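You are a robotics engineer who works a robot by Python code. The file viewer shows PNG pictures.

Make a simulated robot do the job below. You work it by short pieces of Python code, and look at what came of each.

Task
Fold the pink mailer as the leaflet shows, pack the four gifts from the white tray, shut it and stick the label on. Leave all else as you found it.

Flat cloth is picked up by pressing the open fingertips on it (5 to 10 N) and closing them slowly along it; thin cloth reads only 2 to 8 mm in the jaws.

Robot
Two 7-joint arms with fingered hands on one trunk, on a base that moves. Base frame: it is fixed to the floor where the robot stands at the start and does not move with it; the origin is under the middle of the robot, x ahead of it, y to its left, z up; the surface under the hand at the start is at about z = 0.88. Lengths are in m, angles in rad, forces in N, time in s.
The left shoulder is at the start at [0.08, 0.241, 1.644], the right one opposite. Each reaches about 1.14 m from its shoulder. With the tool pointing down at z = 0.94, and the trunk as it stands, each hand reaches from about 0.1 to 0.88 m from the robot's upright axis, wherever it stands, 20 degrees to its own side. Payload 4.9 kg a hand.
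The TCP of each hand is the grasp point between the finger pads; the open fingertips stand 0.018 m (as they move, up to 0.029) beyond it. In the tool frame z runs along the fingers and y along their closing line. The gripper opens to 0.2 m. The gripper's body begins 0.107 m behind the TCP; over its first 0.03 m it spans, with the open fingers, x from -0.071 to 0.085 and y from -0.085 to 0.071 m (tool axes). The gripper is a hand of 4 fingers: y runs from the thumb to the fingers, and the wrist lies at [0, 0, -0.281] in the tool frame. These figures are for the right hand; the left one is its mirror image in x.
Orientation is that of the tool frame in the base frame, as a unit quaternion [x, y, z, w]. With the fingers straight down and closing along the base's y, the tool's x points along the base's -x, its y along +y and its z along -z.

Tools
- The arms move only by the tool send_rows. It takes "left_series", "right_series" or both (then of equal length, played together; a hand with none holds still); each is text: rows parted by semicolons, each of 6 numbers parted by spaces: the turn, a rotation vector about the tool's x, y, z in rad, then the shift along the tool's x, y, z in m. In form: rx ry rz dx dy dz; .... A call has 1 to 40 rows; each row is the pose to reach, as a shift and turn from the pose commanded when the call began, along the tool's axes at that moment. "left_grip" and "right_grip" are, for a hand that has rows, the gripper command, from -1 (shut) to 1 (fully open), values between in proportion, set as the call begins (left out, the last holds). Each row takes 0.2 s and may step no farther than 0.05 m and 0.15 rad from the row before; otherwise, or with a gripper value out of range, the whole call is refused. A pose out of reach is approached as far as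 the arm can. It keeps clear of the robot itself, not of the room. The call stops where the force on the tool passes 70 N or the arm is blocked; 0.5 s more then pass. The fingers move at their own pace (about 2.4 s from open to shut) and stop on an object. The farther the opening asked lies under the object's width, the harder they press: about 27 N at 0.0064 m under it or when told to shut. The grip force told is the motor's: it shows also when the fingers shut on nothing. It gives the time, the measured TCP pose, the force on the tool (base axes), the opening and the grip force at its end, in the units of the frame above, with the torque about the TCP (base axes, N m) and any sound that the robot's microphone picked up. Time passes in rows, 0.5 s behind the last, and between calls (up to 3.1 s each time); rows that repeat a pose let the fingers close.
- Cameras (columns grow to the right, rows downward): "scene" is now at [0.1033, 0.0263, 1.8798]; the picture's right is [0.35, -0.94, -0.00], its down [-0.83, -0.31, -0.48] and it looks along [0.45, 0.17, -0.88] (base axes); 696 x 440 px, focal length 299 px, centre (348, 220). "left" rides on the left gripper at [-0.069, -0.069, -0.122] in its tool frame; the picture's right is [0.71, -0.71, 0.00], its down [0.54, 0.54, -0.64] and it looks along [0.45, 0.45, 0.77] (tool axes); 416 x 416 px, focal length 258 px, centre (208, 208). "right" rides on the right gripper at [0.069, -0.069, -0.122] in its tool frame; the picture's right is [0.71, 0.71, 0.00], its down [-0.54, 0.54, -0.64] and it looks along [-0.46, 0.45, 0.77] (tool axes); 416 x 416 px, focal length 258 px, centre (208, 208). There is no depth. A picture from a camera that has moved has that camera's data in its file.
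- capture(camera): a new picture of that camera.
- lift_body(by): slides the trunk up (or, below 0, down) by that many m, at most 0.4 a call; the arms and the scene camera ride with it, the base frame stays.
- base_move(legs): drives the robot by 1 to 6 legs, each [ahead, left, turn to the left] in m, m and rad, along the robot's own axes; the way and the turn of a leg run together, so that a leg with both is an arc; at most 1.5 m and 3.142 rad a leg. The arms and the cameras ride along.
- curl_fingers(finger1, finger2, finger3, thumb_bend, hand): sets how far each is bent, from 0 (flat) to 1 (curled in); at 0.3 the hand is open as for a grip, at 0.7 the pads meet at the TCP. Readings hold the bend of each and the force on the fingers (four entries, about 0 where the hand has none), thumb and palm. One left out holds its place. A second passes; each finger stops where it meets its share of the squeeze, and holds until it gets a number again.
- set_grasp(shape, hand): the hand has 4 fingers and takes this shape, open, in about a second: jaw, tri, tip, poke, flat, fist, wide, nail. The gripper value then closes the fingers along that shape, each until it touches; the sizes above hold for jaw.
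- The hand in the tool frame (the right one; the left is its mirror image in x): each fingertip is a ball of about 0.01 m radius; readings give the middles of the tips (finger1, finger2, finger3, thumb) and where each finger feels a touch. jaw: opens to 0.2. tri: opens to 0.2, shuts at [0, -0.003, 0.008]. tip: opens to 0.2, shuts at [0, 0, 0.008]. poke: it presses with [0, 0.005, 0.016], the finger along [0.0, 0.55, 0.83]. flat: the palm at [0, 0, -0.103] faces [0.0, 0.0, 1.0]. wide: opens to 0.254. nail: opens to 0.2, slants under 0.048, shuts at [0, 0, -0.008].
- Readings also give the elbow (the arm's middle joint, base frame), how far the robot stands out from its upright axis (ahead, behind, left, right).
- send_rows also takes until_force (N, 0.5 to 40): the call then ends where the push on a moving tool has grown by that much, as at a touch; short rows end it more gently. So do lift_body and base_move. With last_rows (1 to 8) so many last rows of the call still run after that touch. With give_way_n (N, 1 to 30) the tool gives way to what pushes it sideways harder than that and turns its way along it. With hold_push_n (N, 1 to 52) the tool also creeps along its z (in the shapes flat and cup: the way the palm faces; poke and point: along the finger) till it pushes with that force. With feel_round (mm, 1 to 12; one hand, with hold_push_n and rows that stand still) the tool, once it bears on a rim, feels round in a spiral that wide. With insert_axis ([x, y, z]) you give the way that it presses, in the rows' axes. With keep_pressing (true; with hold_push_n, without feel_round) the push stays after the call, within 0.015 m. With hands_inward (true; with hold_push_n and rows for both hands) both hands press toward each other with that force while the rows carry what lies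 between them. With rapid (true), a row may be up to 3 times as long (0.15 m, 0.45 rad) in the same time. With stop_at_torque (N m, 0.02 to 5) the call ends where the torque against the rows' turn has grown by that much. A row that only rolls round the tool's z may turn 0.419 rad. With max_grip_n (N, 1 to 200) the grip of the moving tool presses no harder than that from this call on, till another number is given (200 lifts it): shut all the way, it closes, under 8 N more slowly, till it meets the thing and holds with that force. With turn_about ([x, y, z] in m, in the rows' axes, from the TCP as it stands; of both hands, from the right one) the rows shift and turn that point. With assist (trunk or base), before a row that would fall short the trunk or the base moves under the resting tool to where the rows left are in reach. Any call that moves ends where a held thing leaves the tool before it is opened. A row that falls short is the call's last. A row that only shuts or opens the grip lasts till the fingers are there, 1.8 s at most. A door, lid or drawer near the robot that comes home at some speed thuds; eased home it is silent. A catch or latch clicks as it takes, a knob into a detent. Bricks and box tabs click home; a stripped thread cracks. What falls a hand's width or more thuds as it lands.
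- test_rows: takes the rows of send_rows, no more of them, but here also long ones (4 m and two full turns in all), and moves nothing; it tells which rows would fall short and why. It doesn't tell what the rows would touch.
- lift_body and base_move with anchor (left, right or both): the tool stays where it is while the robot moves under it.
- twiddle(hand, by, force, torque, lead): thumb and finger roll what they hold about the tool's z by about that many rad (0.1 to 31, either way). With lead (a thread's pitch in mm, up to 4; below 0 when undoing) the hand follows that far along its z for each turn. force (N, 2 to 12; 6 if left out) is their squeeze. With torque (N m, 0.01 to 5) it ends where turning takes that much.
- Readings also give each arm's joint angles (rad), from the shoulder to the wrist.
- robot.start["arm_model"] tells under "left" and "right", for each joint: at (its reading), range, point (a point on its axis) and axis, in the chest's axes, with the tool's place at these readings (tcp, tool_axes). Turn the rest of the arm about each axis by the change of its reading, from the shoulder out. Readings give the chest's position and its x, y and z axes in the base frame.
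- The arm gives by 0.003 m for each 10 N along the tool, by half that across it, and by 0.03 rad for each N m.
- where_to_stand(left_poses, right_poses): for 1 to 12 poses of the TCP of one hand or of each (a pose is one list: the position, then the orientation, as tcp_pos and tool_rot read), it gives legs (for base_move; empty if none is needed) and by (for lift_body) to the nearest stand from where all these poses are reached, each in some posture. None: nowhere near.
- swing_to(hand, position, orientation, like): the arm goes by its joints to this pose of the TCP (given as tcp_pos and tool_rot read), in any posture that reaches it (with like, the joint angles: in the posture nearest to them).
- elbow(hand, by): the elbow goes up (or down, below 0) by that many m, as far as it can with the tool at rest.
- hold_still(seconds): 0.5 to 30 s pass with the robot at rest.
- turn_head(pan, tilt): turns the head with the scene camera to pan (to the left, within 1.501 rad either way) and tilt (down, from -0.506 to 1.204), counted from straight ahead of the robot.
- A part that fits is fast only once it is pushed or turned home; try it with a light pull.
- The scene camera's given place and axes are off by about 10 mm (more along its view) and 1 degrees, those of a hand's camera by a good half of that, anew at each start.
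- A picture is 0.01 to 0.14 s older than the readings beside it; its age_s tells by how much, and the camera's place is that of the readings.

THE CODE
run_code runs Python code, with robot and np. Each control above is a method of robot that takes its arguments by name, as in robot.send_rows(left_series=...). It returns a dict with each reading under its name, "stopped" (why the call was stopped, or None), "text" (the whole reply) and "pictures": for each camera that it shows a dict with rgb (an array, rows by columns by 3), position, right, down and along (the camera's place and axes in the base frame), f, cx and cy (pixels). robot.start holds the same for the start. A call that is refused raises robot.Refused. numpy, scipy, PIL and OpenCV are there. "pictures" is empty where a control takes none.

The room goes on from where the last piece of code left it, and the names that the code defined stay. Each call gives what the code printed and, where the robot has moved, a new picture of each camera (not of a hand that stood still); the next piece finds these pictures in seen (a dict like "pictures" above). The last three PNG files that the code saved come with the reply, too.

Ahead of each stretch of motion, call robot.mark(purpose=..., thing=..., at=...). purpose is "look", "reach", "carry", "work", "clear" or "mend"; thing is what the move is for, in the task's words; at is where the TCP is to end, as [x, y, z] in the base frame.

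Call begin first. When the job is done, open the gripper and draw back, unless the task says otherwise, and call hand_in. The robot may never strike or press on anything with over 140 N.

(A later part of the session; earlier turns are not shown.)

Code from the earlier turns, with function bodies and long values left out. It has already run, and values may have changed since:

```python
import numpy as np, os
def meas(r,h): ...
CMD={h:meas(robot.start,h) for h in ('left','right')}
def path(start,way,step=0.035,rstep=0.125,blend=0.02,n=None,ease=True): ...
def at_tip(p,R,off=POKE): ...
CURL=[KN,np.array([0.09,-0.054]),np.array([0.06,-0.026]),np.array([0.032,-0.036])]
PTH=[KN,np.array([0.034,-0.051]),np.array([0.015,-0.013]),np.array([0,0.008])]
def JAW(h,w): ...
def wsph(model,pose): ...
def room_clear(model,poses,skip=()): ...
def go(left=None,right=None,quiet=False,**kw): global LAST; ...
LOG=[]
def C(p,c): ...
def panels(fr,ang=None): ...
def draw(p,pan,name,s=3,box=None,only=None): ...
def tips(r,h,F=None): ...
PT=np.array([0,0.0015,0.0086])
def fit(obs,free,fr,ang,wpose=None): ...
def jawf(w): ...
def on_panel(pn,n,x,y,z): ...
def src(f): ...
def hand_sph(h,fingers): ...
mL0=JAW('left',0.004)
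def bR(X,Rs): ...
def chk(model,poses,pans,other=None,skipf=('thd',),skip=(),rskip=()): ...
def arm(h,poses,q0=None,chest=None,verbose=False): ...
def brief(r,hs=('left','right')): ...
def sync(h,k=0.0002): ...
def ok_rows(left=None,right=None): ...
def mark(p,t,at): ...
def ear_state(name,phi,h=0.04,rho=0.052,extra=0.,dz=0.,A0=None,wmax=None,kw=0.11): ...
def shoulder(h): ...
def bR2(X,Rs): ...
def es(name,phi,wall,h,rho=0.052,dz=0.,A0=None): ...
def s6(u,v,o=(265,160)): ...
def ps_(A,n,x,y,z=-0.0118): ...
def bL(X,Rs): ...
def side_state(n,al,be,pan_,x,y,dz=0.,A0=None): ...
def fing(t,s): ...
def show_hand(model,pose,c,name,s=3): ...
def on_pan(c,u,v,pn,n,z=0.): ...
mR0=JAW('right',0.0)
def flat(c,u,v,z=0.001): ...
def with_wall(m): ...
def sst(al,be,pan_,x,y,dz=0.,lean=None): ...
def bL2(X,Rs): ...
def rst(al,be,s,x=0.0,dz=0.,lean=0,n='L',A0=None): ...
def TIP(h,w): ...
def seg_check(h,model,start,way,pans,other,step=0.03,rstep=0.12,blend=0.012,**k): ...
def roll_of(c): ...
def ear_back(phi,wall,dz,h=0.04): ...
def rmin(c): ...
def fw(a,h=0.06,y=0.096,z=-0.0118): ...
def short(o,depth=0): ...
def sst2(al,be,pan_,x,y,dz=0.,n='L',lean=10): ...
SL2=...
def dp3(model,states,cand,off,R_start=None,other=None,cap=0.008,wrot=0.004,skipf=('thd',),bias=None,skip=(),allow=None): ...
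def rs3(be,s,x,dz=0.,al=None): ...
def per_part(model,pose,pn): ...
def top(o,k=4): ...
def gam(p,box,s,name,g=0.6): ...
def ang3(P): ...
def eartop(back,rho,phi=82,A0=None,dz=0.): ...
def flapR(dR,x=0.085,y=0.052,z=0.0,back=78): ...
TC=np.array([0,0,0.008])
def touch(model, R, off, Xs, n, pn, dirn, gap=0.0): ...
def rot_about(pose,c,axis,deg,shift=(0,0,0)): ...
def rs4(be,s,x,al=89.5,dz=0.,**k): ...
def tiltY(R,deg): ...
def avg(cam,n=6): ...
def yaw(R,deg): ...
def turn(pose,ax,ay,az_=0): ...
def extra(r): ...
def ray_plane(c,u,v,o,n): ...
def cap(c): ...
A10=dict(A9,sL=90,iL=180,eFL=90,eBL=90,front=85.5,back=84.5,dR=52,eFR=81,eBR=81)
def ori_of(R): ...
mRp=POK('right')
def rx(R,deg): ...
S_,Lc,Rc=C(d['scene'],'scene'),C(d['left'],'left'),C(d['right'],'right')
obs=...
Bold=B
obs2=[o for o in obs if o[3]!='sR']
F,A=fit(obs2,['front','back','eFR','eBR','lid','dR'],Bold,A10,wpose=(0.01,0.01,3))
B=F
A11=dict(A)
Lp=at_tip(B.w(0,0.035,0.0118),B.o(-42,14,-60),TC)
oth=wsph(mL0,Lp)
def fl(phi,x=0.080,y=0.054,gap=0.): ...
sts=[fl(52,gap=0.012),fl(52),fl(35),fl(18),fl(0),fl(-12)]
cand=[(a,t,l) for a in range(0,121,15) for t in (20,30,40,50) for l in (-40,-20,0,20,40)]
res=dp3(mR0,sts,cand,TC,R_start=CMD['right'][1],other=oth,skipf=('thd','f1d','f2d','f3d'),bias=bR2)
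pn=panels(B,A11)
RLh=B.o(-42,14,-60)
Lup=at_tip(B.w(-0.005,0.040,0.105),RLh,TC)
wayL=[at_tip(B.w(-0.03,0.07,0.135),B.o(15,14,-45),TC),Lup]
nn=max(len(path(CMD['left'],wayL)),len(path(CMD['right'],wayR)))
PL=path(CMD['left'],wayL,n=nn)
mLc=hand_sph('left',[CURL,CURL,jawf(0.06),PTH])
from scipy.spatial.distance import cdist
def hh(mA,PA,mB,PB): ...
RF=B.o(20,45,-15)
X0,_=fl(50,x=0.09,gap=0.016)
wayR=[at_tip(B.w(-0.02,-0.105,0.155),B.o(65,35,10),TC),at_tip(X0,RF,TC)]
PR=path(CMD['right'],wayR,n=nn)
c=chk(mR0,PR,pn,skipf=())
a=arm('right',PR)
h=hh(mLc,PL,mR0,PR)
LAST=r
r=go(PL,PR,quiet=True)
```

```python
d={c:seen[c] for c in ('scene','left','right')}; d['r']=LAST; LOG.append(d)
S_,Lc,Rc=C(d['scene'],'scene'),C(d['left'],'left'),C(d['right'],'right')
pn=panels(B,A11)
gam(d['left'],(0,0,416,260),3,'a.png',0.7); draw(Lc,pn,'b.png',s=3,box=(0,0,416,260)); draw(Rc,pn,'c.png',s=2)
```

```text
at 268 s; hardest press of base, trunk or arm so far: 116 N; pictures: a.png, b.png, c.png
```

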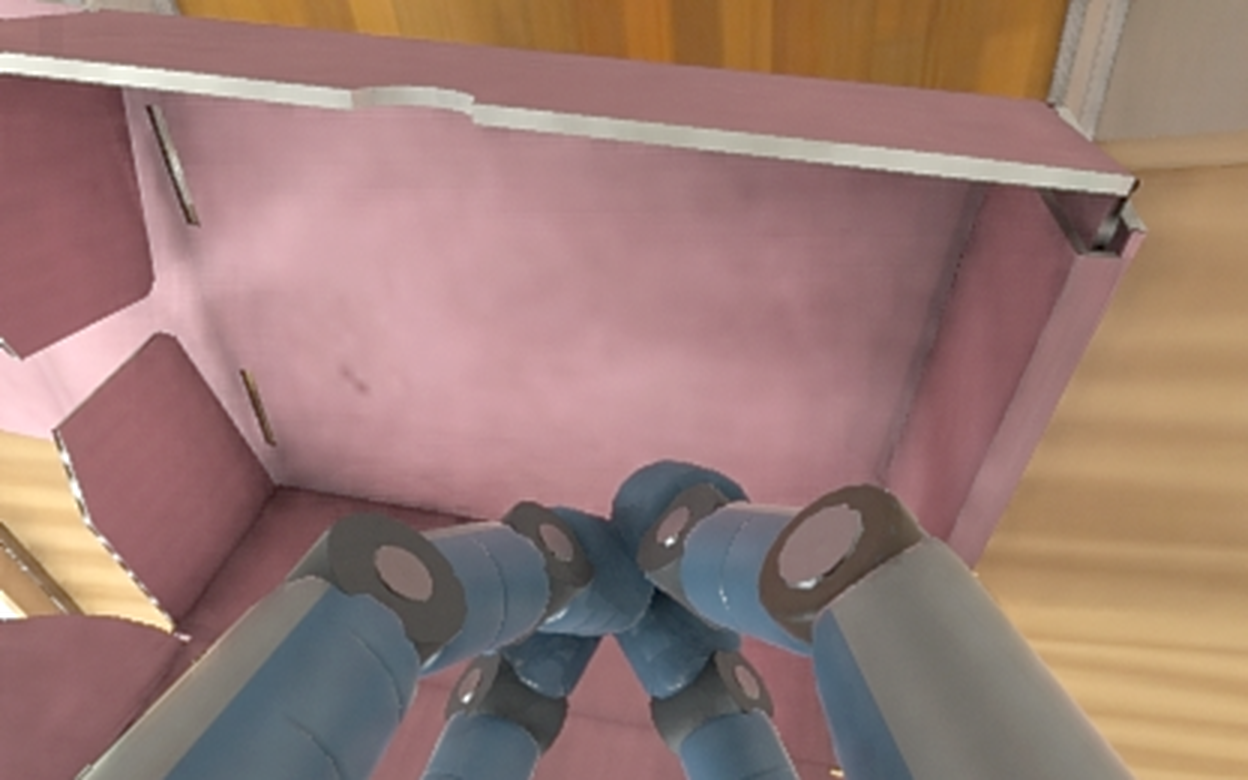

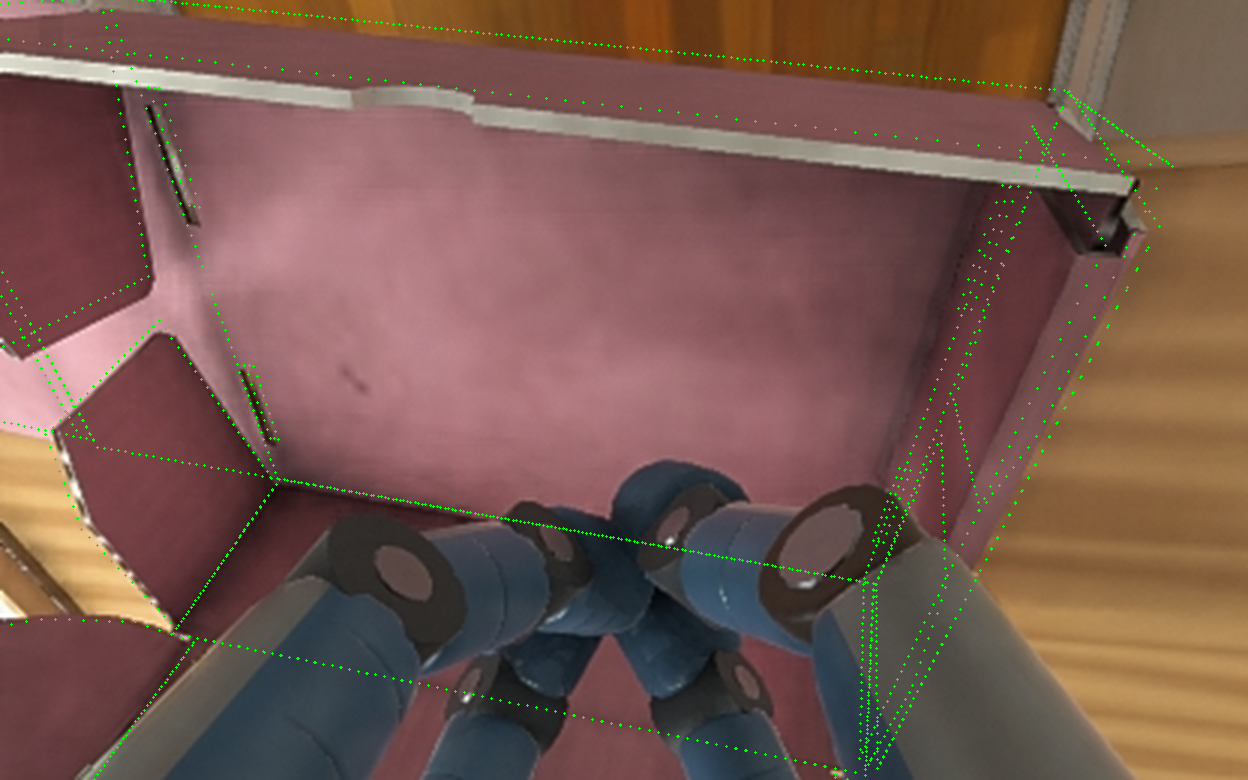

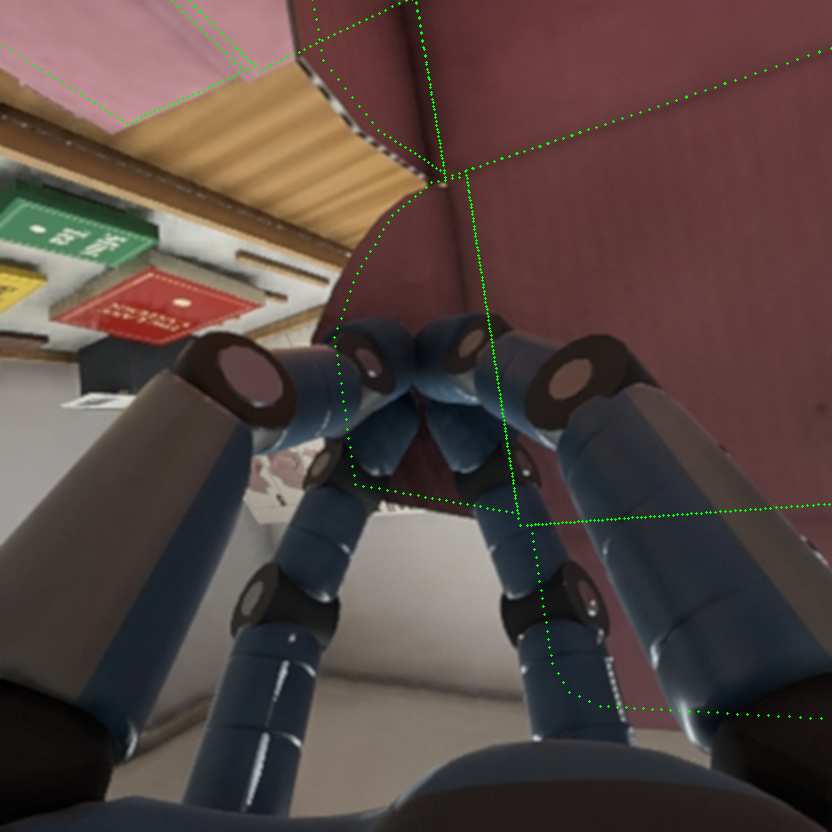

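```python
obs=[(Lc,152/3,106/3,'base',(-0.056,-0.1128)),(Lc,196/3,223/3,'base',(-0.026,-0.1128)),(Lc,245/3,371/3,'base',(0.026,-0.1128)),(Lc,273/3,444/3,'base',(0.056,-0.1128)),
(Lc,278/3,487/3,'base',(0.0745,-0.1155)),(Lc,1135/3,185/3,'front',(-0.077,0.1165)),(Lc,1050/3,103/3,'base',(-0.0765,0.1165)),
(Lc,165/3,333/3,'eBR',(0.003,-0.071)),(Lc,55/3,430/3,'eBR',(0.06,-0.071)),(Lc,153/3,288/3,'eFR',(-0.003,-0.071)),(Lc,22/3,355/3,'eFR',(-0.06,-0.071)),(Lc,178/3,632/3,'back',(0.077,-0.1165)),
(Rc,117/2,132/2,'iR',(0.0695,-0.075)),(Rc,300/2,58/2,'eBR',(0.06,-0.071)),(Rc,432/2,180/2,'back',(0.077,-0.1165))]
B,A11=fit(obs,['front','back','eFR','eBR'],B,A11,wpose=(0.005,0.005,2)); print(B.c,B.deg)
pn=panels(B,A11)
RLh=CMD['left'][1]
def Lat(z): return at_tip(B.w(0,0.035,z),RLh,TC)
PL=path(CMD['left'],[Lat(0.028)])+[Lat(0.016),Lat(0.010),Lat(0.005),Lat(0.0025)]
print(chk(mL0,PL,pn,skip=('base',),skipf=(),rskip=('table',)),arm('left',PL),hh(mL0,PL,mR0,[CMD['right']]))
way=[]
for phi,l in ((42,-10),(30,-5),(15,0),(0,5),(-14,10)):
    X,p_=fl(phi,x=0.09,gap=0.003); way.append(at_tip(X,B.o(20,45,l),TC))
PR=path(CMD['right'],way,step=0.014)
print(len(PR),chk(mR0,PR,pn,skip=('dR',),skipf=()),arm('right',PR),hh(mL0,[PL[-1]],mR0,PR))
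```

```text
shift [ 0.0039 -0.0025 -0.3438] {'front': np.float64(84.3), 'back': np.float64(85.6), 'eFR': np.float64(82.1), 'eBR': np.float64(77.7)} res [-0.1 -0.9 -0.9 -1.2  0.   0.4 -0.7  0.2 -0.2 -0.9  0.9  0.9 -0.4  0.9
 -0.9 -2.  -1.9 -0.3  0.8  0.5 -1.2  1.  -2.7  0.   3.6 -1.2  2.8 -0.3
  1.6  0.2]
[0.50700344 0.13645468 0.8813    ] -2.90448413751137
{'pan': (0.0105, 'rL', 'f3p', 7), 'room': {}} {'margin': (0.51, 6, 0), 'err': np.float64(0.0), 'wall': np.float64(0.1), 'furn': np.float64(0.156), 'q': array([-0.14, -0.1 ,  0.11,  1.5 ,  0.23, -1.28, -0.8 ])} (0.033, 'body', 'body', 0)
7 {'pan': (0.0264, 'lid', 'f1m', 6), 'room': {}} {'margin': (0.72, 4, 5), 'err': np.float64(0.0), 'wall': np.float64(0.309), 'furn': np.float64(0.267), 'q': array([ 0.16, -0.3 , -0.53,  1.85, -0.37, -0.83,  0.13])} (0.067, 'body', 'f1p', 0)
at 268 s; hardest press of base, trunk or arm so far: 116 N; pictures: none, as the robot has not moved
```

```python
mark('work','mailer base (hold it down)',PL[-1][0])
r=go(left=PL,quiet=True); CMD['left']=PL[-1] if not r['stopped'] else CMD['left']; brief(r,('left',)); print(tips(r,'left',B).round(4),r['left_bend'])
assert not r['stopped'] and r['left_force'][2]>15
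mark('work','right lid flap (open it out of the side wall\'s way)',PR[-1][0])
r=go(right=PR,quiet=True); brief(r); print(tips(r,'right',B).round(4))
```

```text
!! short left [-0.0026  0.0035  0.0133]
t 270.2 stopped None
  left [0.5053, 0.1766, 0.9049] F [-12.3, 5.5, 42.0] ff [0.1, 0.0, 14.9, 0.0, 51.9, 0.1] w 0.0002 q [-0.141, -0.117, 0.103, 1.546, 0.218, -1.297, -0.777] elb [0.0692, 0.2479, 1.2762]
[[-0.0022  0.0347  0.0211]
 [ 0.0107  0.026   0.0162]
 [ 0.0069  0.0456  0.0148]
 [-0.0092  0.0446  0.0135]] [0.73, 0.65, 0.69, 0.7]
t 272.7 stopped None
  left [0.5071, 0.1755, 0.9048] F [-9.1, 5.8, 40.7] ff [0.0, 0.0, 19.2, 0.0, 44.5, 0.0] w 0.0002 q [-0.141, -0.119, 0.103, 1.548, 0.216, -1.295, -0.777] elb [0.0692, 0.2479, 1.2762]
  right [0.5702, -0.033, 1.0546] F [-0.9, 0.2, 1.1] ff [0.0, 0.0, 0.0, 0.0, 0.0, 0.0] w 0.0019 q [0.162, -0.3, -0.536, 1.845, -0.38, -0.817, 0.143] elb [-0.0149, -0.2028, 1.2872]
[[ 0.0744 -0.1531  0.1657]
 [ 0.0881 -0.1564  0.1756]
 [ 0.0811 -0.1756  0.1685]
 [ 0.0701 -0.1684  0.1584]]
at 273 s; hardest press of base, trunk or arm so far: 116 N; pictures: scene, right, left
```

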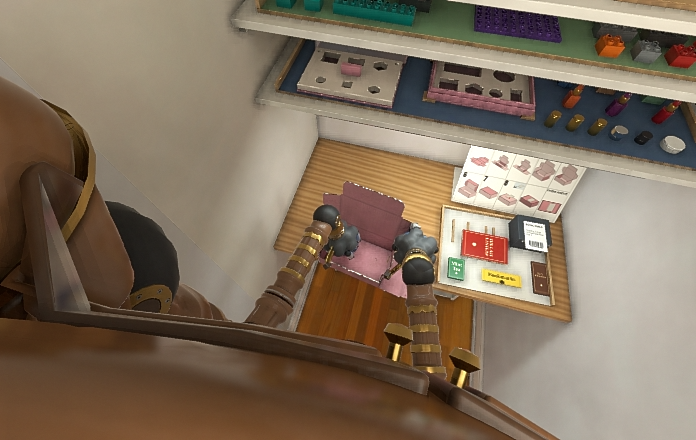

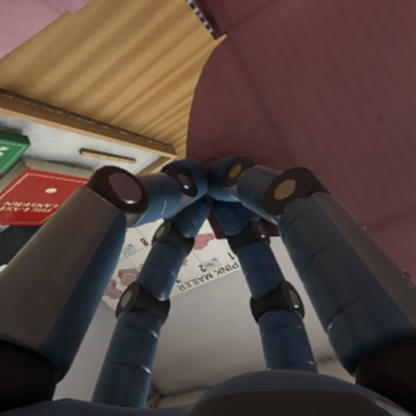

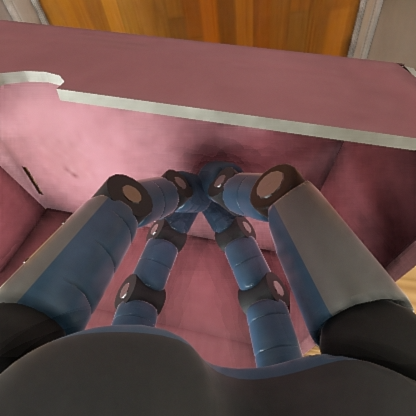

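```python
def grab():
    global d,S_,Lc,Rc
    d={c:(seen[c] if c in seen else None) for c in ('scene','left','right')}; d['r']=LAST; LOG.append(d)
    S_,Lc,Rc=[C(d[c],c) if d[c] is not None else None for c in ('scene','left','right')]
grab()
gam(d['scene'],(265,160,445,325),6,'a.png',0.7)
pn=panels(B,dict(A11,lid=-8,dR=20)); draw(S_,pn,'b.png',s=6,box=(265,160,445,325)); 
Rg=dict(Rc,rgb=np.clip((Rc['rgb']/255.)**0.6*255,0,255).astype(np.uint8)); draw(Rg,pn,'c.png',s=2)
```

```text
at 273 s; hardest press of base, trunk or arm so far: 116 N; pictures: a.png, b.png, c.png
```

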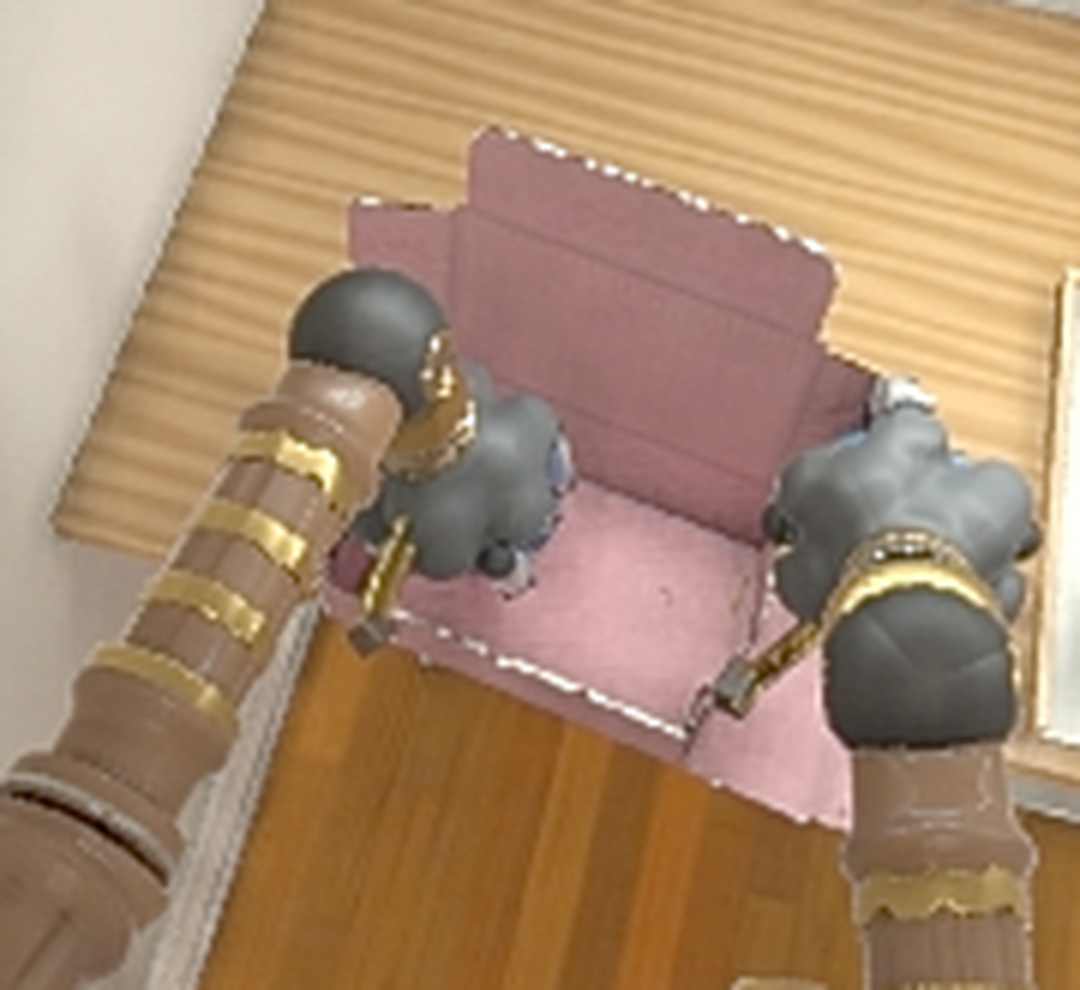

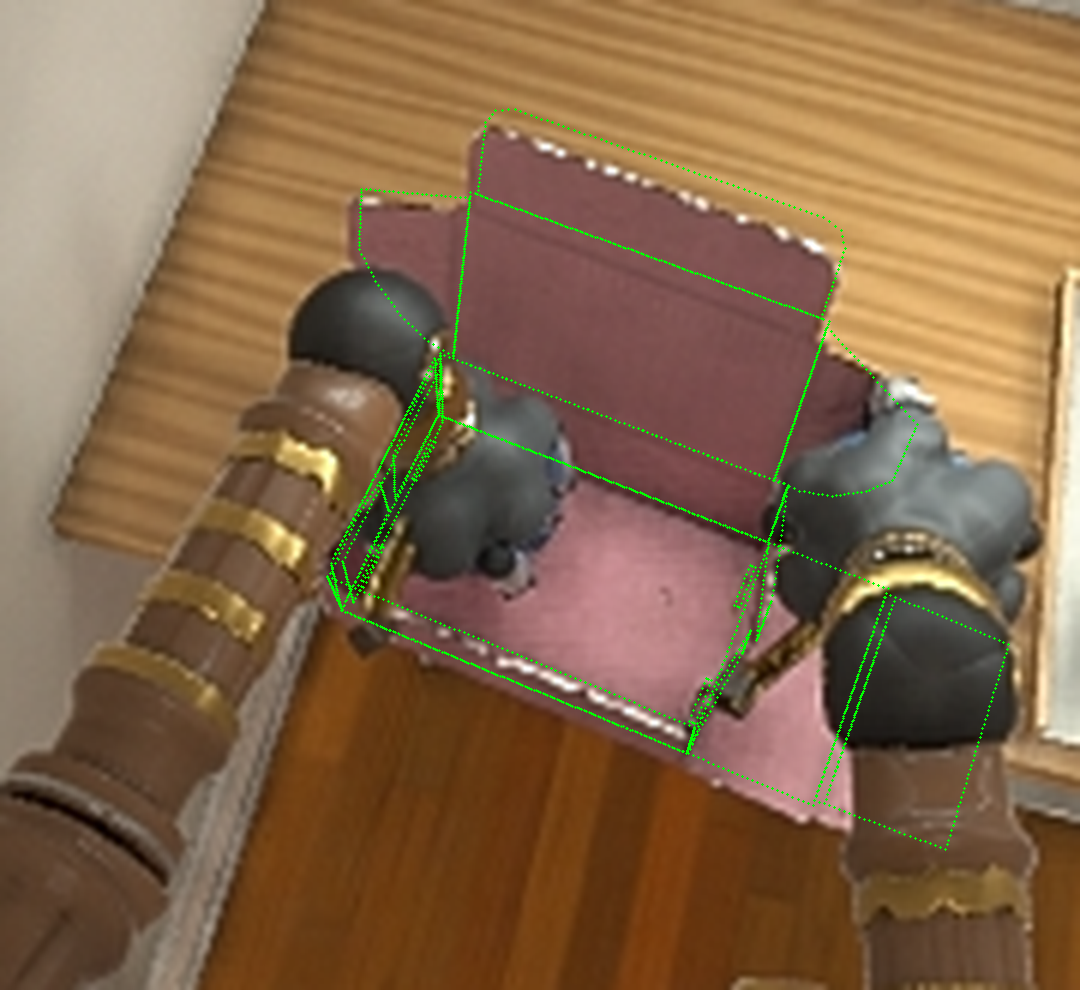

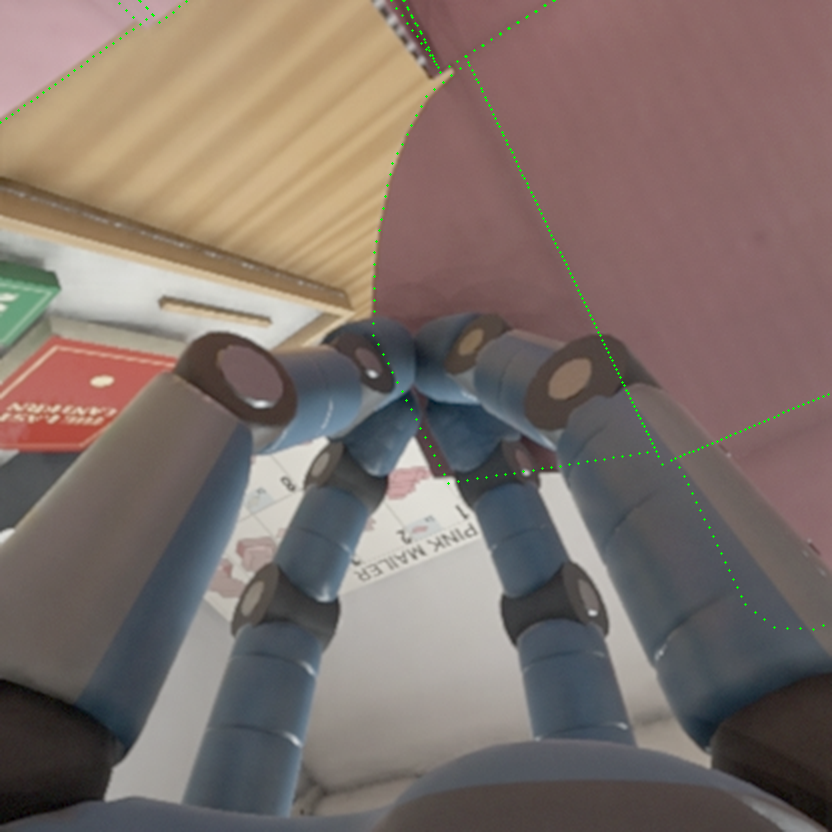

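```python
Xc=CMD['right'][0]+CMD['right'][1]@TC; print(B.b(Xc))
p1=at_tip(Xc+B.R@np.array([0.028,0.004,0]),B.o(20,45,10),TC)
RU=B.o(14,42,-4)
p2=at_tip(B.w(-0.045,-0.185,0.125),RU,TC)
PR=path(CMD['right'],[p1],step=0.012)+path(p1,[p2],step=0.035)
pn=panels(B,dict(A11,lid=-8,dR=5))
print(len(PR),chk(mR0,PR,pn,skip=('dR',),skipf=()),arm('right',PR),hh(mL0,[meas(LAST,'left')],mR0,PR), chk(mRp,[p2],pn,skipf=()),chk(JAW('right',0.2),[p2],pn,skipf=()))
r=go(right=PR,quiet=True); brief(r)
```

```text
[ 0.07759371 -0.16449249  0.16684459]
10 {'pan': (0.018, 'lid', 'f1m', 3), 'room': {}} {'margin': (0.63, 2, 9), 'err': np.float64(0.0), 'wall': np.float64(0.394), 'furn': np.float64(0.242), 'q': array([ 0.2 , -0.52, -0.6 ,  1.86, -0.74, -0.81,  0.39])} (0.118, 'body', 'cam', 3) {'pan': (0.0492, 'front', 'f1m', 0), 'room': {}} {'pan': (0.0209, 'front', 'f1d', 0), 'room': {}}
t 275.2 stopped None
  left [0.5072, 0.1755, 0.9048] F [-8.5, 5.7, 38.5] ff [0.1, 0.1, 19.3, 0.0, 44.1, 0.1] w 0.0002 q [-0.141, -0.117, 0.103, 1.545, 0.218, -1.293, -0.778] elb [0.0694, 0.2504, 1.2768]
  right [0.4454, -0.0461, 1.013] F [-0.1, 0.3, 0.2] ff [0.1, 0.1, 0.1, 0.1, 0.0, 0.0] w 0.0018 q [-0.003, -0.473, -0.51, 1.864, -0.759, -0.881, 0.525] elb [-0.0916, -0.2209, 1.3141]
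at 275 s; hardest press of base, trunk or arm so far: 116 N; pictures: scene, right
```

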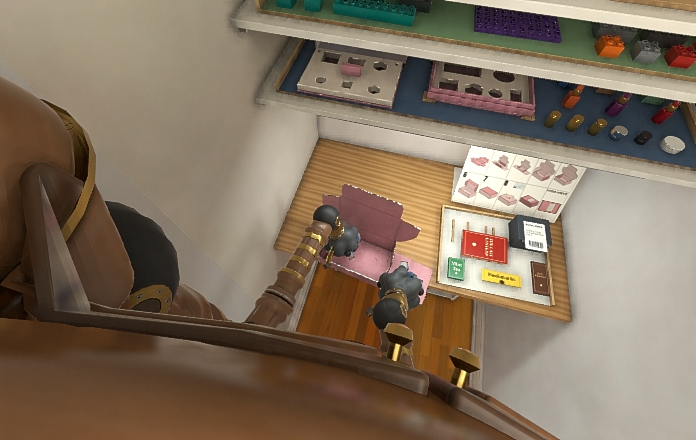

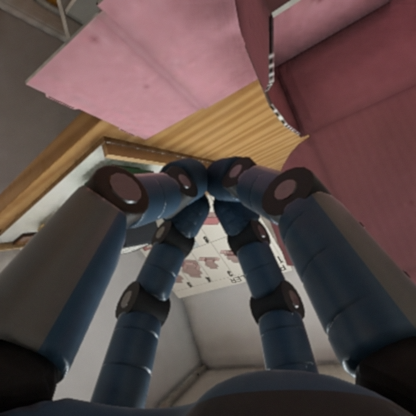

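```python
grab()
gam(d['scene'],(265,160,445,325),6,'a.png',0.7)
pn=panels(B,dict(A11,lid=-1,dR=5)); draw(S_,pn,'b.png',s=6,box=(265,160,445,325)); 
def G(c,g=0.6): return dict(c,rgb=np.clip((c['rgb']/255.)**g*255,0,255).astype(np.uint8))
draw(G(Rc),pn,'c.png',s=3,box=(0,0,416,260))
```

```text
at 275 s; hardest press of base, trunk or arm so far: 116 N; pictures: a.png, b.png, c.png
```

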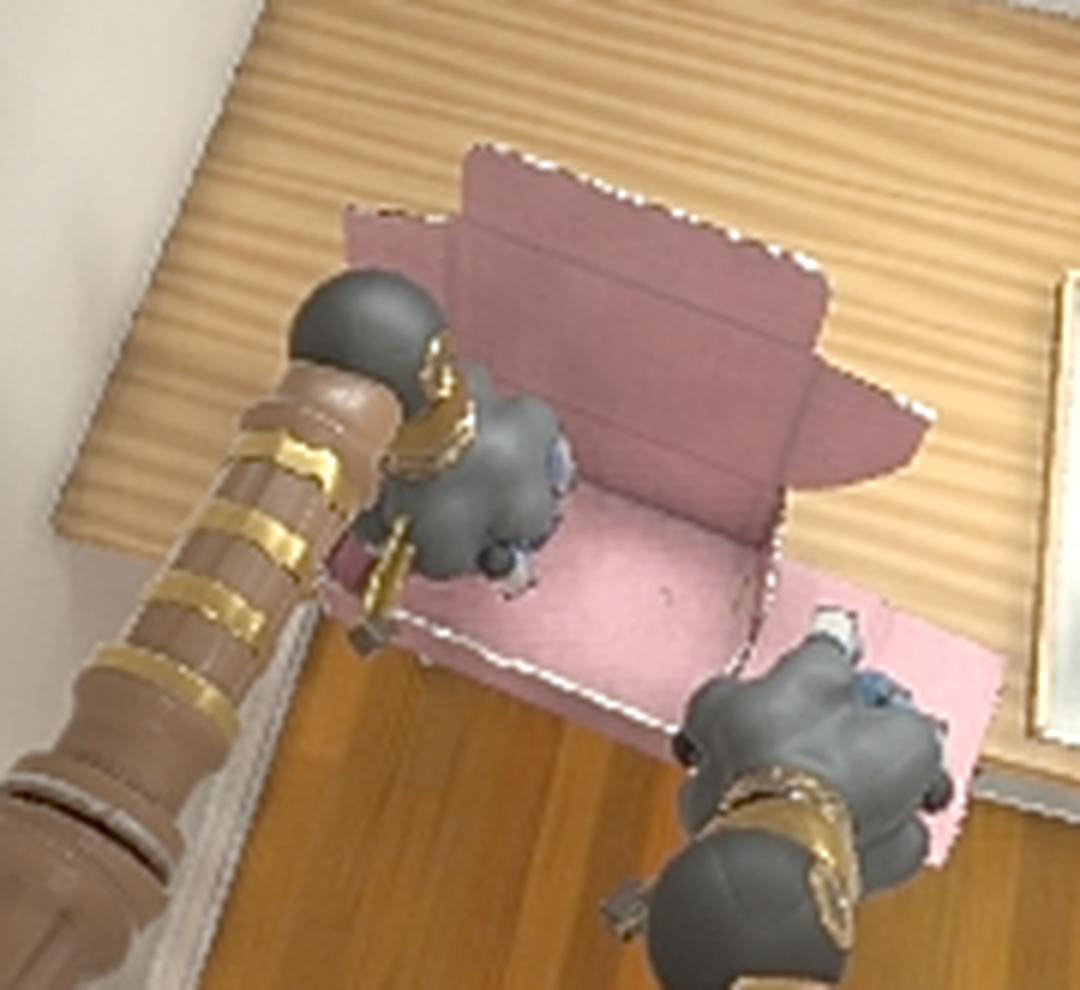

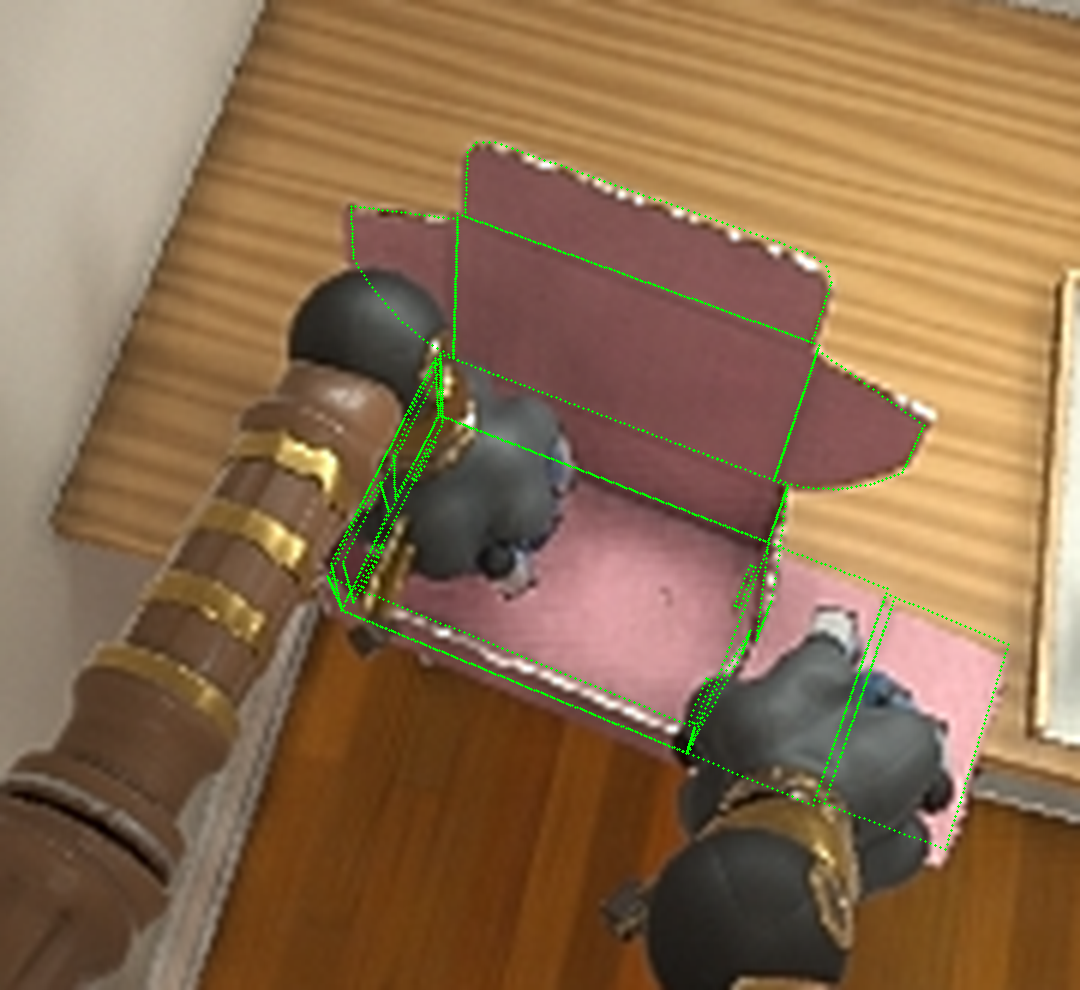

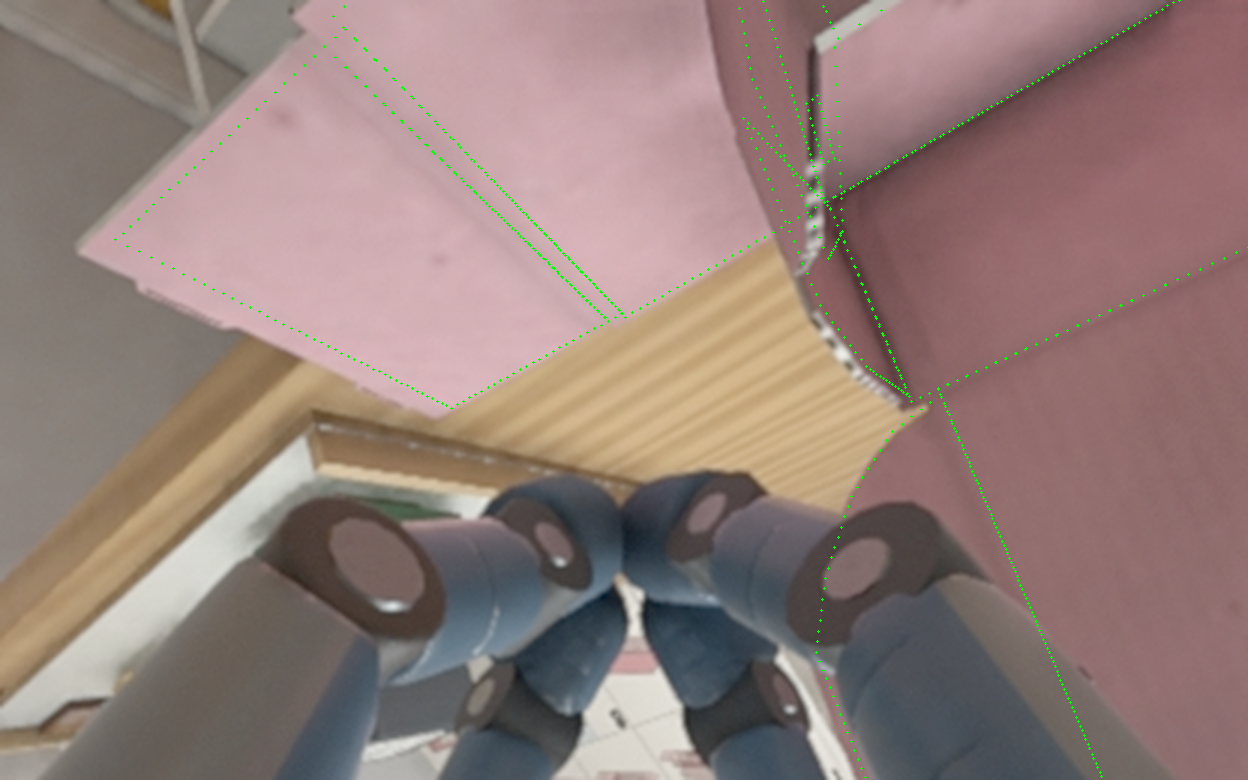

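```python
Lprev=C(LOG[-3]['left'],'left')
obsL=[o for o in obs if o[0]['cx']<300 and o[0] is not None][:12]
obs3=obsL+[(Rc,78/3,248/3,'iR',(-0.0695,-0.075)),(Rc,440/3,417/3,'iR',(0.0695,-0.075)),(Rc,293/3,15/3,'sR',(-0.0755,-0.080)),(Rc,818/3,42/3,'front',(-0.077,-0.1165)),(Rc,905/3,405/3,'back',(0.077,-0.1165)),
 (S_,*s6(1003,660),'iR',(0.0695,-0.075)),(S_,*s6(940,866),'iR',(-0.0695,-0.075))]
B,A11=fit(obs3,['front','back','eFR','eBR'],B,A11,wpose=(0.005,0.005,2)); A11.update(lid=0,dR=-2); print(B.c,B.deg,A11)
def sR_(al,be,pan_,x,y,dz=0.):
    A=dict(A11,sR=al,iR=be); e=max(0,min(1,(al-75)/15)); 
    for k in ('eFR','eBR'): A[k]=A11[k]+(90-A11[k])*e
    pn=panels(B,A); return on_panel(pn,pan_+'R',x,-y,-0.0118+dz),pn
sts=[sR_(*s) for s in SL2]
for s,(X,_) in zip(SL2,sts): print(s,B.b(X).round(4))
Lm=meas(LAST,'left'); othL=wsph(mL0,Lm)
cand=[(a,t,l) for a in range(-20,41,10) for t in (22,29,36,42,48) for l in (-15,-4,8,20,32)]
res=dp3(mRp,sts,cand,PT,R_start=RU,other=othL,bias=bR2); print(res)
```

```text
shift [-0.0008 -0.0012 -0.3461] {'front': np.float64(84.3), 'back': np.float64(82.7), 'eFR': np.float64(83.8), 'eBR': np.float64(83.0)} res [-1.  -2.2 -1.9 -2.3 -1.  -0.5 -1.7 -0.7 -1.3 -1.8  0.4  0.8 -0.9  0.7
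  0.2 -1.8 -0.2  1.7  1.1 -0.3 -1.   0.3 -3.   0.5  4.1 -1.9  1.  -2.
  4.1 -0.6  1.3 -0.8  0.2  0.   1.5 -2.4  1.2 -2.5]
[0.50609689 0.13529526 0.8813    ] -3.250615600028384 {'back': np.float64(82.72188434845626), 'front': np.float64(84.3085534936176), 'dR': -2, 'eFR': np.float64(83.84233204227537), 'eBR': np.float64(83.0359312513072), 'eFL': 90, 'eBL': 90, 'sL': 90, 'iL': 180, 'lid': 0}
(0, 0, 's', -0.058, 0.063) [-0.058  -0.1805 -0.0118]
(14, 0, 's', -0.058, 0.066) [-0.058  -0.1844  0.0045]
(28, 0, 's', -0.057, 0.072) [-0.057  -0.1866  0.0234]
(42, 1, 'i', -0.054, 0.006) [-0.054  -0.1938  0.053 ]
(55, 3, 'i', -0.05, 0.024) [-0.05   -0.1894  0.0846]
(67, 5, 'i', -0.045, 0.044) [-0.045  -0.1757  0.1175]
(77, 7, 'i', -0.04, 0.056) [-0.04   -0.1541  0.1383]
(84, 8, 'i', -0.036, 0.059) [-0.036  -0.1358  0.1449]
(90, 10, 'i', -0.034, 0.06) [-0.034  -0.1182  0.1471]
(91, 30, 'i', -0.034, 0.06) [-0.034  -0.0937  0.1433]
(91, 55, 'i', -0.036, 0.057) [-0.036  -0.0726  0.1269]
[((10, 48, -4), 0.0002), ((0, 48, 8), 0.0008), ((20, 48, 32), 0.0012), ((30, 48, 32), 0.0075), ((40, 36, 32), 0.0072), ((40, 36, 32), 0.0082), ((30, 29, 32), 0.0087), ((30, 29, 32), 0.0118), ((30, 29, 32), 0.0132), ((30, 29, 32), 0.0153), ((30, 29, 32), 0.0149)]
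at 275 s; hardest press of base, trunk or arm so far: 116 N; pictures: none, as the robot has not moved
```

```python
oris=[(14,44,-4),(12,44,4),(12,44,14),(12,42,20),(12,38,22),(10,34,22),(8,30,20),(6,29,16),(3,29,12),(3,29,11),(3,29,11)]
for o,(X,p_) in zip(oris,sts):
    ps=at_tip(X,B.o(*o),PT); c=chk(mRp,[ps],p_,othL); print(o,c)
# spin while rolling
def rollst(be,s,x=-0.038,al=91): return sR_(al,be,'i',x,s)
RS=[(44,0.058),(52,0.056),(60,0.054),(68,0.052),(76,0.050),(84,0.048),(92,0.046),(100,0.045)]
st2=[rollst(*s) for s in RS]
for s,(X,_) in zip(RS,st2): print(s,B.b(X).round(4))
cand=[(a,t,l) for a in range(-100,11,10) for t in (5,10,17,24,30) for l in (-60,-30,0,20,40,70)]
def allow(k,ca): return (ca[:,0]<=-90) if k==len(RS)-1 else ((ca[:,0]>=-10) if k==0 else np.ones(len(ca),bool))
res=dp3(mRp,st2,cand,PT,R_start=B.o(3,29,11),other=othL,bias=bR2,allow=allow); print(res)
```

```text
(14, 44, -4) {'pan': (-0.0014, 'sR', 'thm', 0), 'room': {'table': (0.036, 'thd', 0)}, 'other': 0.118}
(12, 44, 4) {'pan': (-0.0097, 'iR', 'f3m', 0), 'room': {'table': (0.037, 'thd', 0)}, 'other': 0.122}
(12, 44, 14) {'pan': (-0.001, 'iR', 'f3d', 0), 'room': {}, 'other': 0.127}
(12, 42, 20) {'pan': (0.0022, 'iR', 'thm', 0), 'room': {}, 'other': 0.132}
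(12, 38, 22) {'pan': (-0.0005, 'iR', 'f2d', 0), 'room': {}, 'other': 0.12}
(10, 34, 22) {'pan': (0.0021, 'iR', 'thm', 0), 'room': {}, 'other': 0.104}
(8, 30, 20) {'pan': (0.0029, 'iR', 'thm', 0), 'room': {}, 'other': 0.081}
(6, 29, 16) {'pan': (0.0032, 'iR', 'thm', 0), 'room': {}, 'other': 0.061}
(3, 29, 12) {'pan': (0.0033, 'iR', 'thm', 0), 'room': {}, 'other': 0.043}
(3, 29, 11) {'pan': (0.0066, 'iR', 'thm', 0), 'room': {}, 'other': 0.021}
(3, 29, 11) {'pan': (0.0093, 'iR', 'thm', 0), 'room': {}, 'other': -0.002}
(44, 0.058) [-0.038  -0.0811  0.1349]
(52, 0.056) [-0.038  -0.0758  0.1285]
(60, 0.054) [-0.038  -0.0715  0.1216]
(68, 0.052) [-0.038  -0.0683  0.1146]
(76, 0.05) [-0.038  -0.0663  0.1074]
(84, 0.048) [-0.038  -0.0652  0.1003]
(92, 0.046) [-0.038  -0.0652  0.0935]
(100, 0.045) [-0.038  -0.065   0.0868]
[((-10, 24, 40), 0.0113), ((-20, 24, 40), 0.0092), ((-30, 24, 40), 0.0098), ((-50, 24, 40), 0.0147), ((-60, 24, 40), 0.0173), ((-70, 24, 40), 0.0199), ((-80, 24, 40), 0.0215), ((-90, 24, 40), 0.014)]
at 275 s; hardest press of base, trunk or arm so far: 116 N; pictures: none, as the robot has not moved
```

```python
SLr=[(0,0,'s',-0.060,0.063),(14,0,'s',-0.060,0.066),(28,0,'s',-0.058,0.072),(42,1,'i',-0.054,0.006),(55,3,'i',-0.05,0.024),(67,5,'i',-0.045,0.044),(77,7,'i',-0.04,0.056),(84,8,'i',-0.037,0.059),(90,10,'i',-0.036,0.06),(91,28,'i',-0.036,0.06)]
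sts=[sR_(*s) for s in SLr]; allst=sts+st2
cand=[(a,t,l) for a in range(-100,31,10) for t in (10,17,24,30,36,42,48,54) for l in (-15,-4,8,20,32,45,60)]
def allow(k,ca): return (ca[:,0]<=-90) if k==len(allst)-1 else np.ones(len(ca),bool)
res=dp3(mRp,allst,cand,PT,R_start=RU,other=othL,bias=bR2,allow=allow,skipf=('thd','thm'))
for s,r_ in zip(SLr+RS,res): print(s,r_)
```

```text
(0, 0, 's', -0.06, 0.063) ((-90, 36, -15), 0.0095)
(14, 0, 's', -0.06, 0.066) ((-100, 36, -15), 0.0078)
(28, 0, 's', -0.058, 0.072) ((-100, 42, -15), 0.0096)
(42, 1, 'i', -0.054, 0.006) ((-100, 42, -15), 0.0066)
(55, 3, 'i', -0.05, 0.024) ((-100, 42, -15), 0.0074)
(67, 5, 'i', -0.045, 0.044) ((-100, 42, -15), 0.0099)
(77, 7, 'i', -0.04, 0.056) ((-100, 36, -4), 0.01)
(84, 8, 'i', -0.037, 0.059) ((-100, 36, 8), 0.0091)
(90, 10, 'i', -0.036, 0.06) ((-100, 36, 8), 0.0096)
(91, 28, 'i', -0.036, 0.06) ((-100, 36, 8), 0.0133)
(44, 0.058) ((-100, 36, 8), 0.0176)
(52, 0.056) ((-100, 36, 8), 0.0184)
(60, 0.054) ((-100, 36, 8), 0.0192)
(68, 0.052) ((-100, 36, 8), 0.02)
(76, 0.05) ((-100, 36, 8), 0.0207)
(84, 0.048) ((-100, 36, 8), 0.0166)
(92, 0.046) ((-100, 36, 8), 0.0129)
(100, 0.045) ((-100, 36, 8), 0.0099)
at 275 s; hardest press of base, trunk or arm so far: 116 N; pictures: none, as the robot has not moved
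```

```python
def tipm(m):
    nm=list(m[1]); idx=[i for i,n in enumerate(nm) if n=='thd']; nm[idx[0]]='thx'; s=m[0].copy()
    for i,n in enumerate(nm):
        if n in('thx',): s[i,3]-=0.005
        if n=='thm': s[i,3]-=0.004
    return s,nm
mRt=tipm(mRp)
res=dp3(mRt,allst,cand,PT,R_start=RU,other=othL,bias=bR2,allow=allow,skipf=('thd',),cap=0.006,wrot=0.002)
for s,r_,(X,p_) in zip(SLr+RS,res,allst): print(s,r_,chk(mRt,[at_tip(X,B.o(*r_[0]),PT)],p_,othL))
```

```text
(0, 0, 's', -0.06, 0.063) ((-10, 54, 32), 0.0037) {'pan': (0.0037, 'sR', 'thx', 0), 'room': {'table': (0.038, 'thd', 0)}, 'other': 0.141}
(14, 0, 's', -0.06, 0.066) ((0, 54, 32), 0.0056) {'pan': (0.0056, 'sR', 'thx', 0), 'room': {'table': (0.039, 'thd', 0)}, 'other': 0.146}
(28, 0, 's', -0.058, 0.072) ((10, 48, 32), 0.0061) {'pan': (0.0061, 'sR', 'thx', 0), 'room': {}, 'other': 0.144}
(42, 1, 'i', -0.054, 0.006) ((20, 42, 32), 0.0077) {'pan': (0.0077, 'iR', 'thx', 0), 'room': {}, 'other': 0.146}
(55, 3, 'i', -0.05, 0.024) ((30, 30, 32), 0.006) {'pan': (0.006, 'iR', 'f2d', 0), 'room': {}, 'other': 0.136}
(67, 5, 'i', -0.045, 0.044) ((20, 30, 32), 0.0074) {'pan': (0.0074, 'iR', 'f1d', 0), 'room': {}, 'other': 0.114}
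(77, 7, 'i', -0.04, 0.056) ((10, 30, 32), 0.0091) {'pan': (0.0091, 'iR', 'thm', 0), 'room': {}, 'other': 0.091}
(84, 8, 'i', -0.037, 0.059) ((0, 30, 32), 0.0079) {'pan': (0.0079, 'iR', 'thm', 0), 'room': {}, 'other': 0.073}
(90, 10, 'i', -0.036, 0.06) ((-10, 30, 32), 0.0069) {'pan': (0.0069, 'iR', 'thm', 0), 'room': {}, 'other': 0.06}
(91, 28, 'i', -0.036, 0.06) ((-20, 30, 32), 0.0088) {'pan': (0.0088, 'iR', 'thm', 0), 'room': {}, 'other': 0.043}
(44, 0.058) ((-30, 30, 32), 0.0104) {'pan': (0.0104, 'iR', 'thx', 0), 'room': {}, 'other': 0.032}
(52, 0.056) ((-40, 30, 32), 0.0114) {'pan': (0.0114, 'iR', 'thx', 0), 'room': {}, 'other': 0.033}
(60, 0.054) ((-50, 30, 32), 0.0129) {'pan': (0.0129, 'iR', 'thx', 0), 'room': {}, 'other': 0.036}
(68, 0.052) ((-60, 30, 32), 0.0148) {'pan': (0.0148, 'iR', 'thx', 0), 'room': {}, 'other': 0.038}
(76, 0.05) ((-70, 30, 32), 0.017) {'pan': (0.017, 'iR', 'thx', 0), 'room': {}, 'other': 0.037}
(84, 0.048) ((-80, 30, 32), 0.0191) {'pan': (0.0191, 'iR', 'thx', 0), 'room': {}, 'other': 0.041}
(92, 0.046) ((-90, 30, 32), 0.0174) {'pan': (0.0174, 'rR', 'f2m', 0), 'room': {}, 'other': 0.04}
(100, 0.045) ((-90, 30, 32), 0.0126) {'pan': (0.0126, 'rR', 'f2m', 0), 'room': {}, 'other': 0.039}
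at 275 s; hardest press of base, trunk or arm so far: 116 N; pictures: none, as the robot has not moved
```

```python
AZ=[5,8,12,16,18,16,8,-2,-12,-24,-36,-46,-56,-66,-75,-84,-90,-93]; TL=[52,51,47,41,33,30,30,30,30,30,30,30,29,28,27,26,25,24]
WP=[at_tip(X,B.o(a,t,32),PT) for (X,_),a,t in zip(allst,AZ,TL)]
for w_,(X,p_) in zip(WP,allst): print(chk(mRt,[w_],p_,othL))
R0=B.o(5,52,32)
app=[at_tip(B.w(-0.108,-0.183,0.035),B.o(8,49,20),PT),at_tip(B.w(-0.100,-0.181,-0.019),R0,PT),at_tip(B.w(-0.060,-0.1805,-0.018),R0,PT)]
PA=path(CMD['right'],app,blend=0.012)
pn=panels(B,A11)
print(len(PA),chk(mRp,path(CMD['right'],app,blend=0.012,step=0.005),pn,othL,skipf=()),arm('right',PA))
PB=path(app[-1],WP[1:10],step=0.018,rstep=0.1,blend=0.004); print(len(PB),arm('right',PA+PB))
PC=path(WP[9],WP[10:],step=0.012,rstep=0.12,blend=0.003); print(len(PC),arm('right',PA+PB+PC))
```

```text
{'pan': (-0.0035, 'iR', 'f3d', 0), 'room': {'table': (0.038, 'thd', 0)}, 'other': 0.144}
{'pan': (0.0011, 'iR', 'f3d', 0), 'room': {'table': (0.039, 'thd', 0)}, 'other': 0.146}
{'pan': (0.0044, 'iR', 'f3d', 0), 'room': {}, 'other': 0.144}
{'pan': (0.0069, 'iR', 'thx', 0), 'room': {}, 'other': 0.141}
{'pan': (-0.0003, 'iR', 'f2d', 0), 'room': {}, 'other': 0.127}
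{'pan': (0.0078, 'iR', 'f1d', 0), 'room': {}, 'other': 0.111}
{'pan': (0.0085, 'iR', 'thm', 0), 'room': {}, 'other': 0.09}
{'pan': (0.0074, 'iR', 'thm', 0), 'room': {}, 'other': 0.073}
{'pan': (0.0064, 'iR', 'thm', 0), 'room': {}, 'other': 0.061}
{'pan': (0.0082, 'iR', 'thm', 0), 'room': {}, 'other': 0.045}
{'pan': (0.0102, 'iR', 'thx', 0), 'room': {}, 'other': 0.037}
{'pan': (0.0114, 'iR', 'thx', 0), 'room': {}, 'other': 0.038}
{'pan': (0.0132, 'iR', 'thx', 0), 'room': {}, 'other': 0.04}
{'pan': (0.0153, 'iR', 'thx', 0), 'room': {}, 'other': 0.034}
{'pan': (0.0175, 'iR', 'thx', 0), 'room': {}, 'other': 0.034}
{'pan': (0.0196, 'iR', 'thx', 0), 'room': {}, 'other': 0.038}
{'pan': (0.0201, 'iR', 'f2m', 0), 'room': {}, 'other': 0.035}
{'pan': (0.0146, 'iR', 'f2m', 0), 'room': {}, 'other': 0.034}
7 {'pan': (-0.0002, 'iR', 'f3d', 41), 'room': {'table': (0.038, 'thd', 41)}, 'other': 0.096} {'margin': (0.58, 2, 2), 'err': np.float64(0.0001), 'wall': np.float64(0.326), 'furn': np.float64(0.25), 'q': array([-0.55, -0.41,  0.02,  1.41, -0.26, -0.1 ,  0.76])}
17 {'margin': (0.58, 2, 2), 'err': np.float64(0.0001), 'wall': np.float64(0.263), 'furn': np.float64(0.25), 'q': array([-0.77, -0.26,  0.07,  1.91, -0.1 , -1.14,  1.21])}
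12 {'margin': (0.58, 2, 2), 'err': np.float64(0.0001), 'wall': np.float64(0.263), 'furn': np.float64(0.25), 'q': array([-0.61, -0.15, -0.1 ,  1.71, -0.11, -1.16,  2.41])}
at 275 s; hardest press of base, trunk or arm so far: 116 N; pictures: none, as the robot has not moved
```

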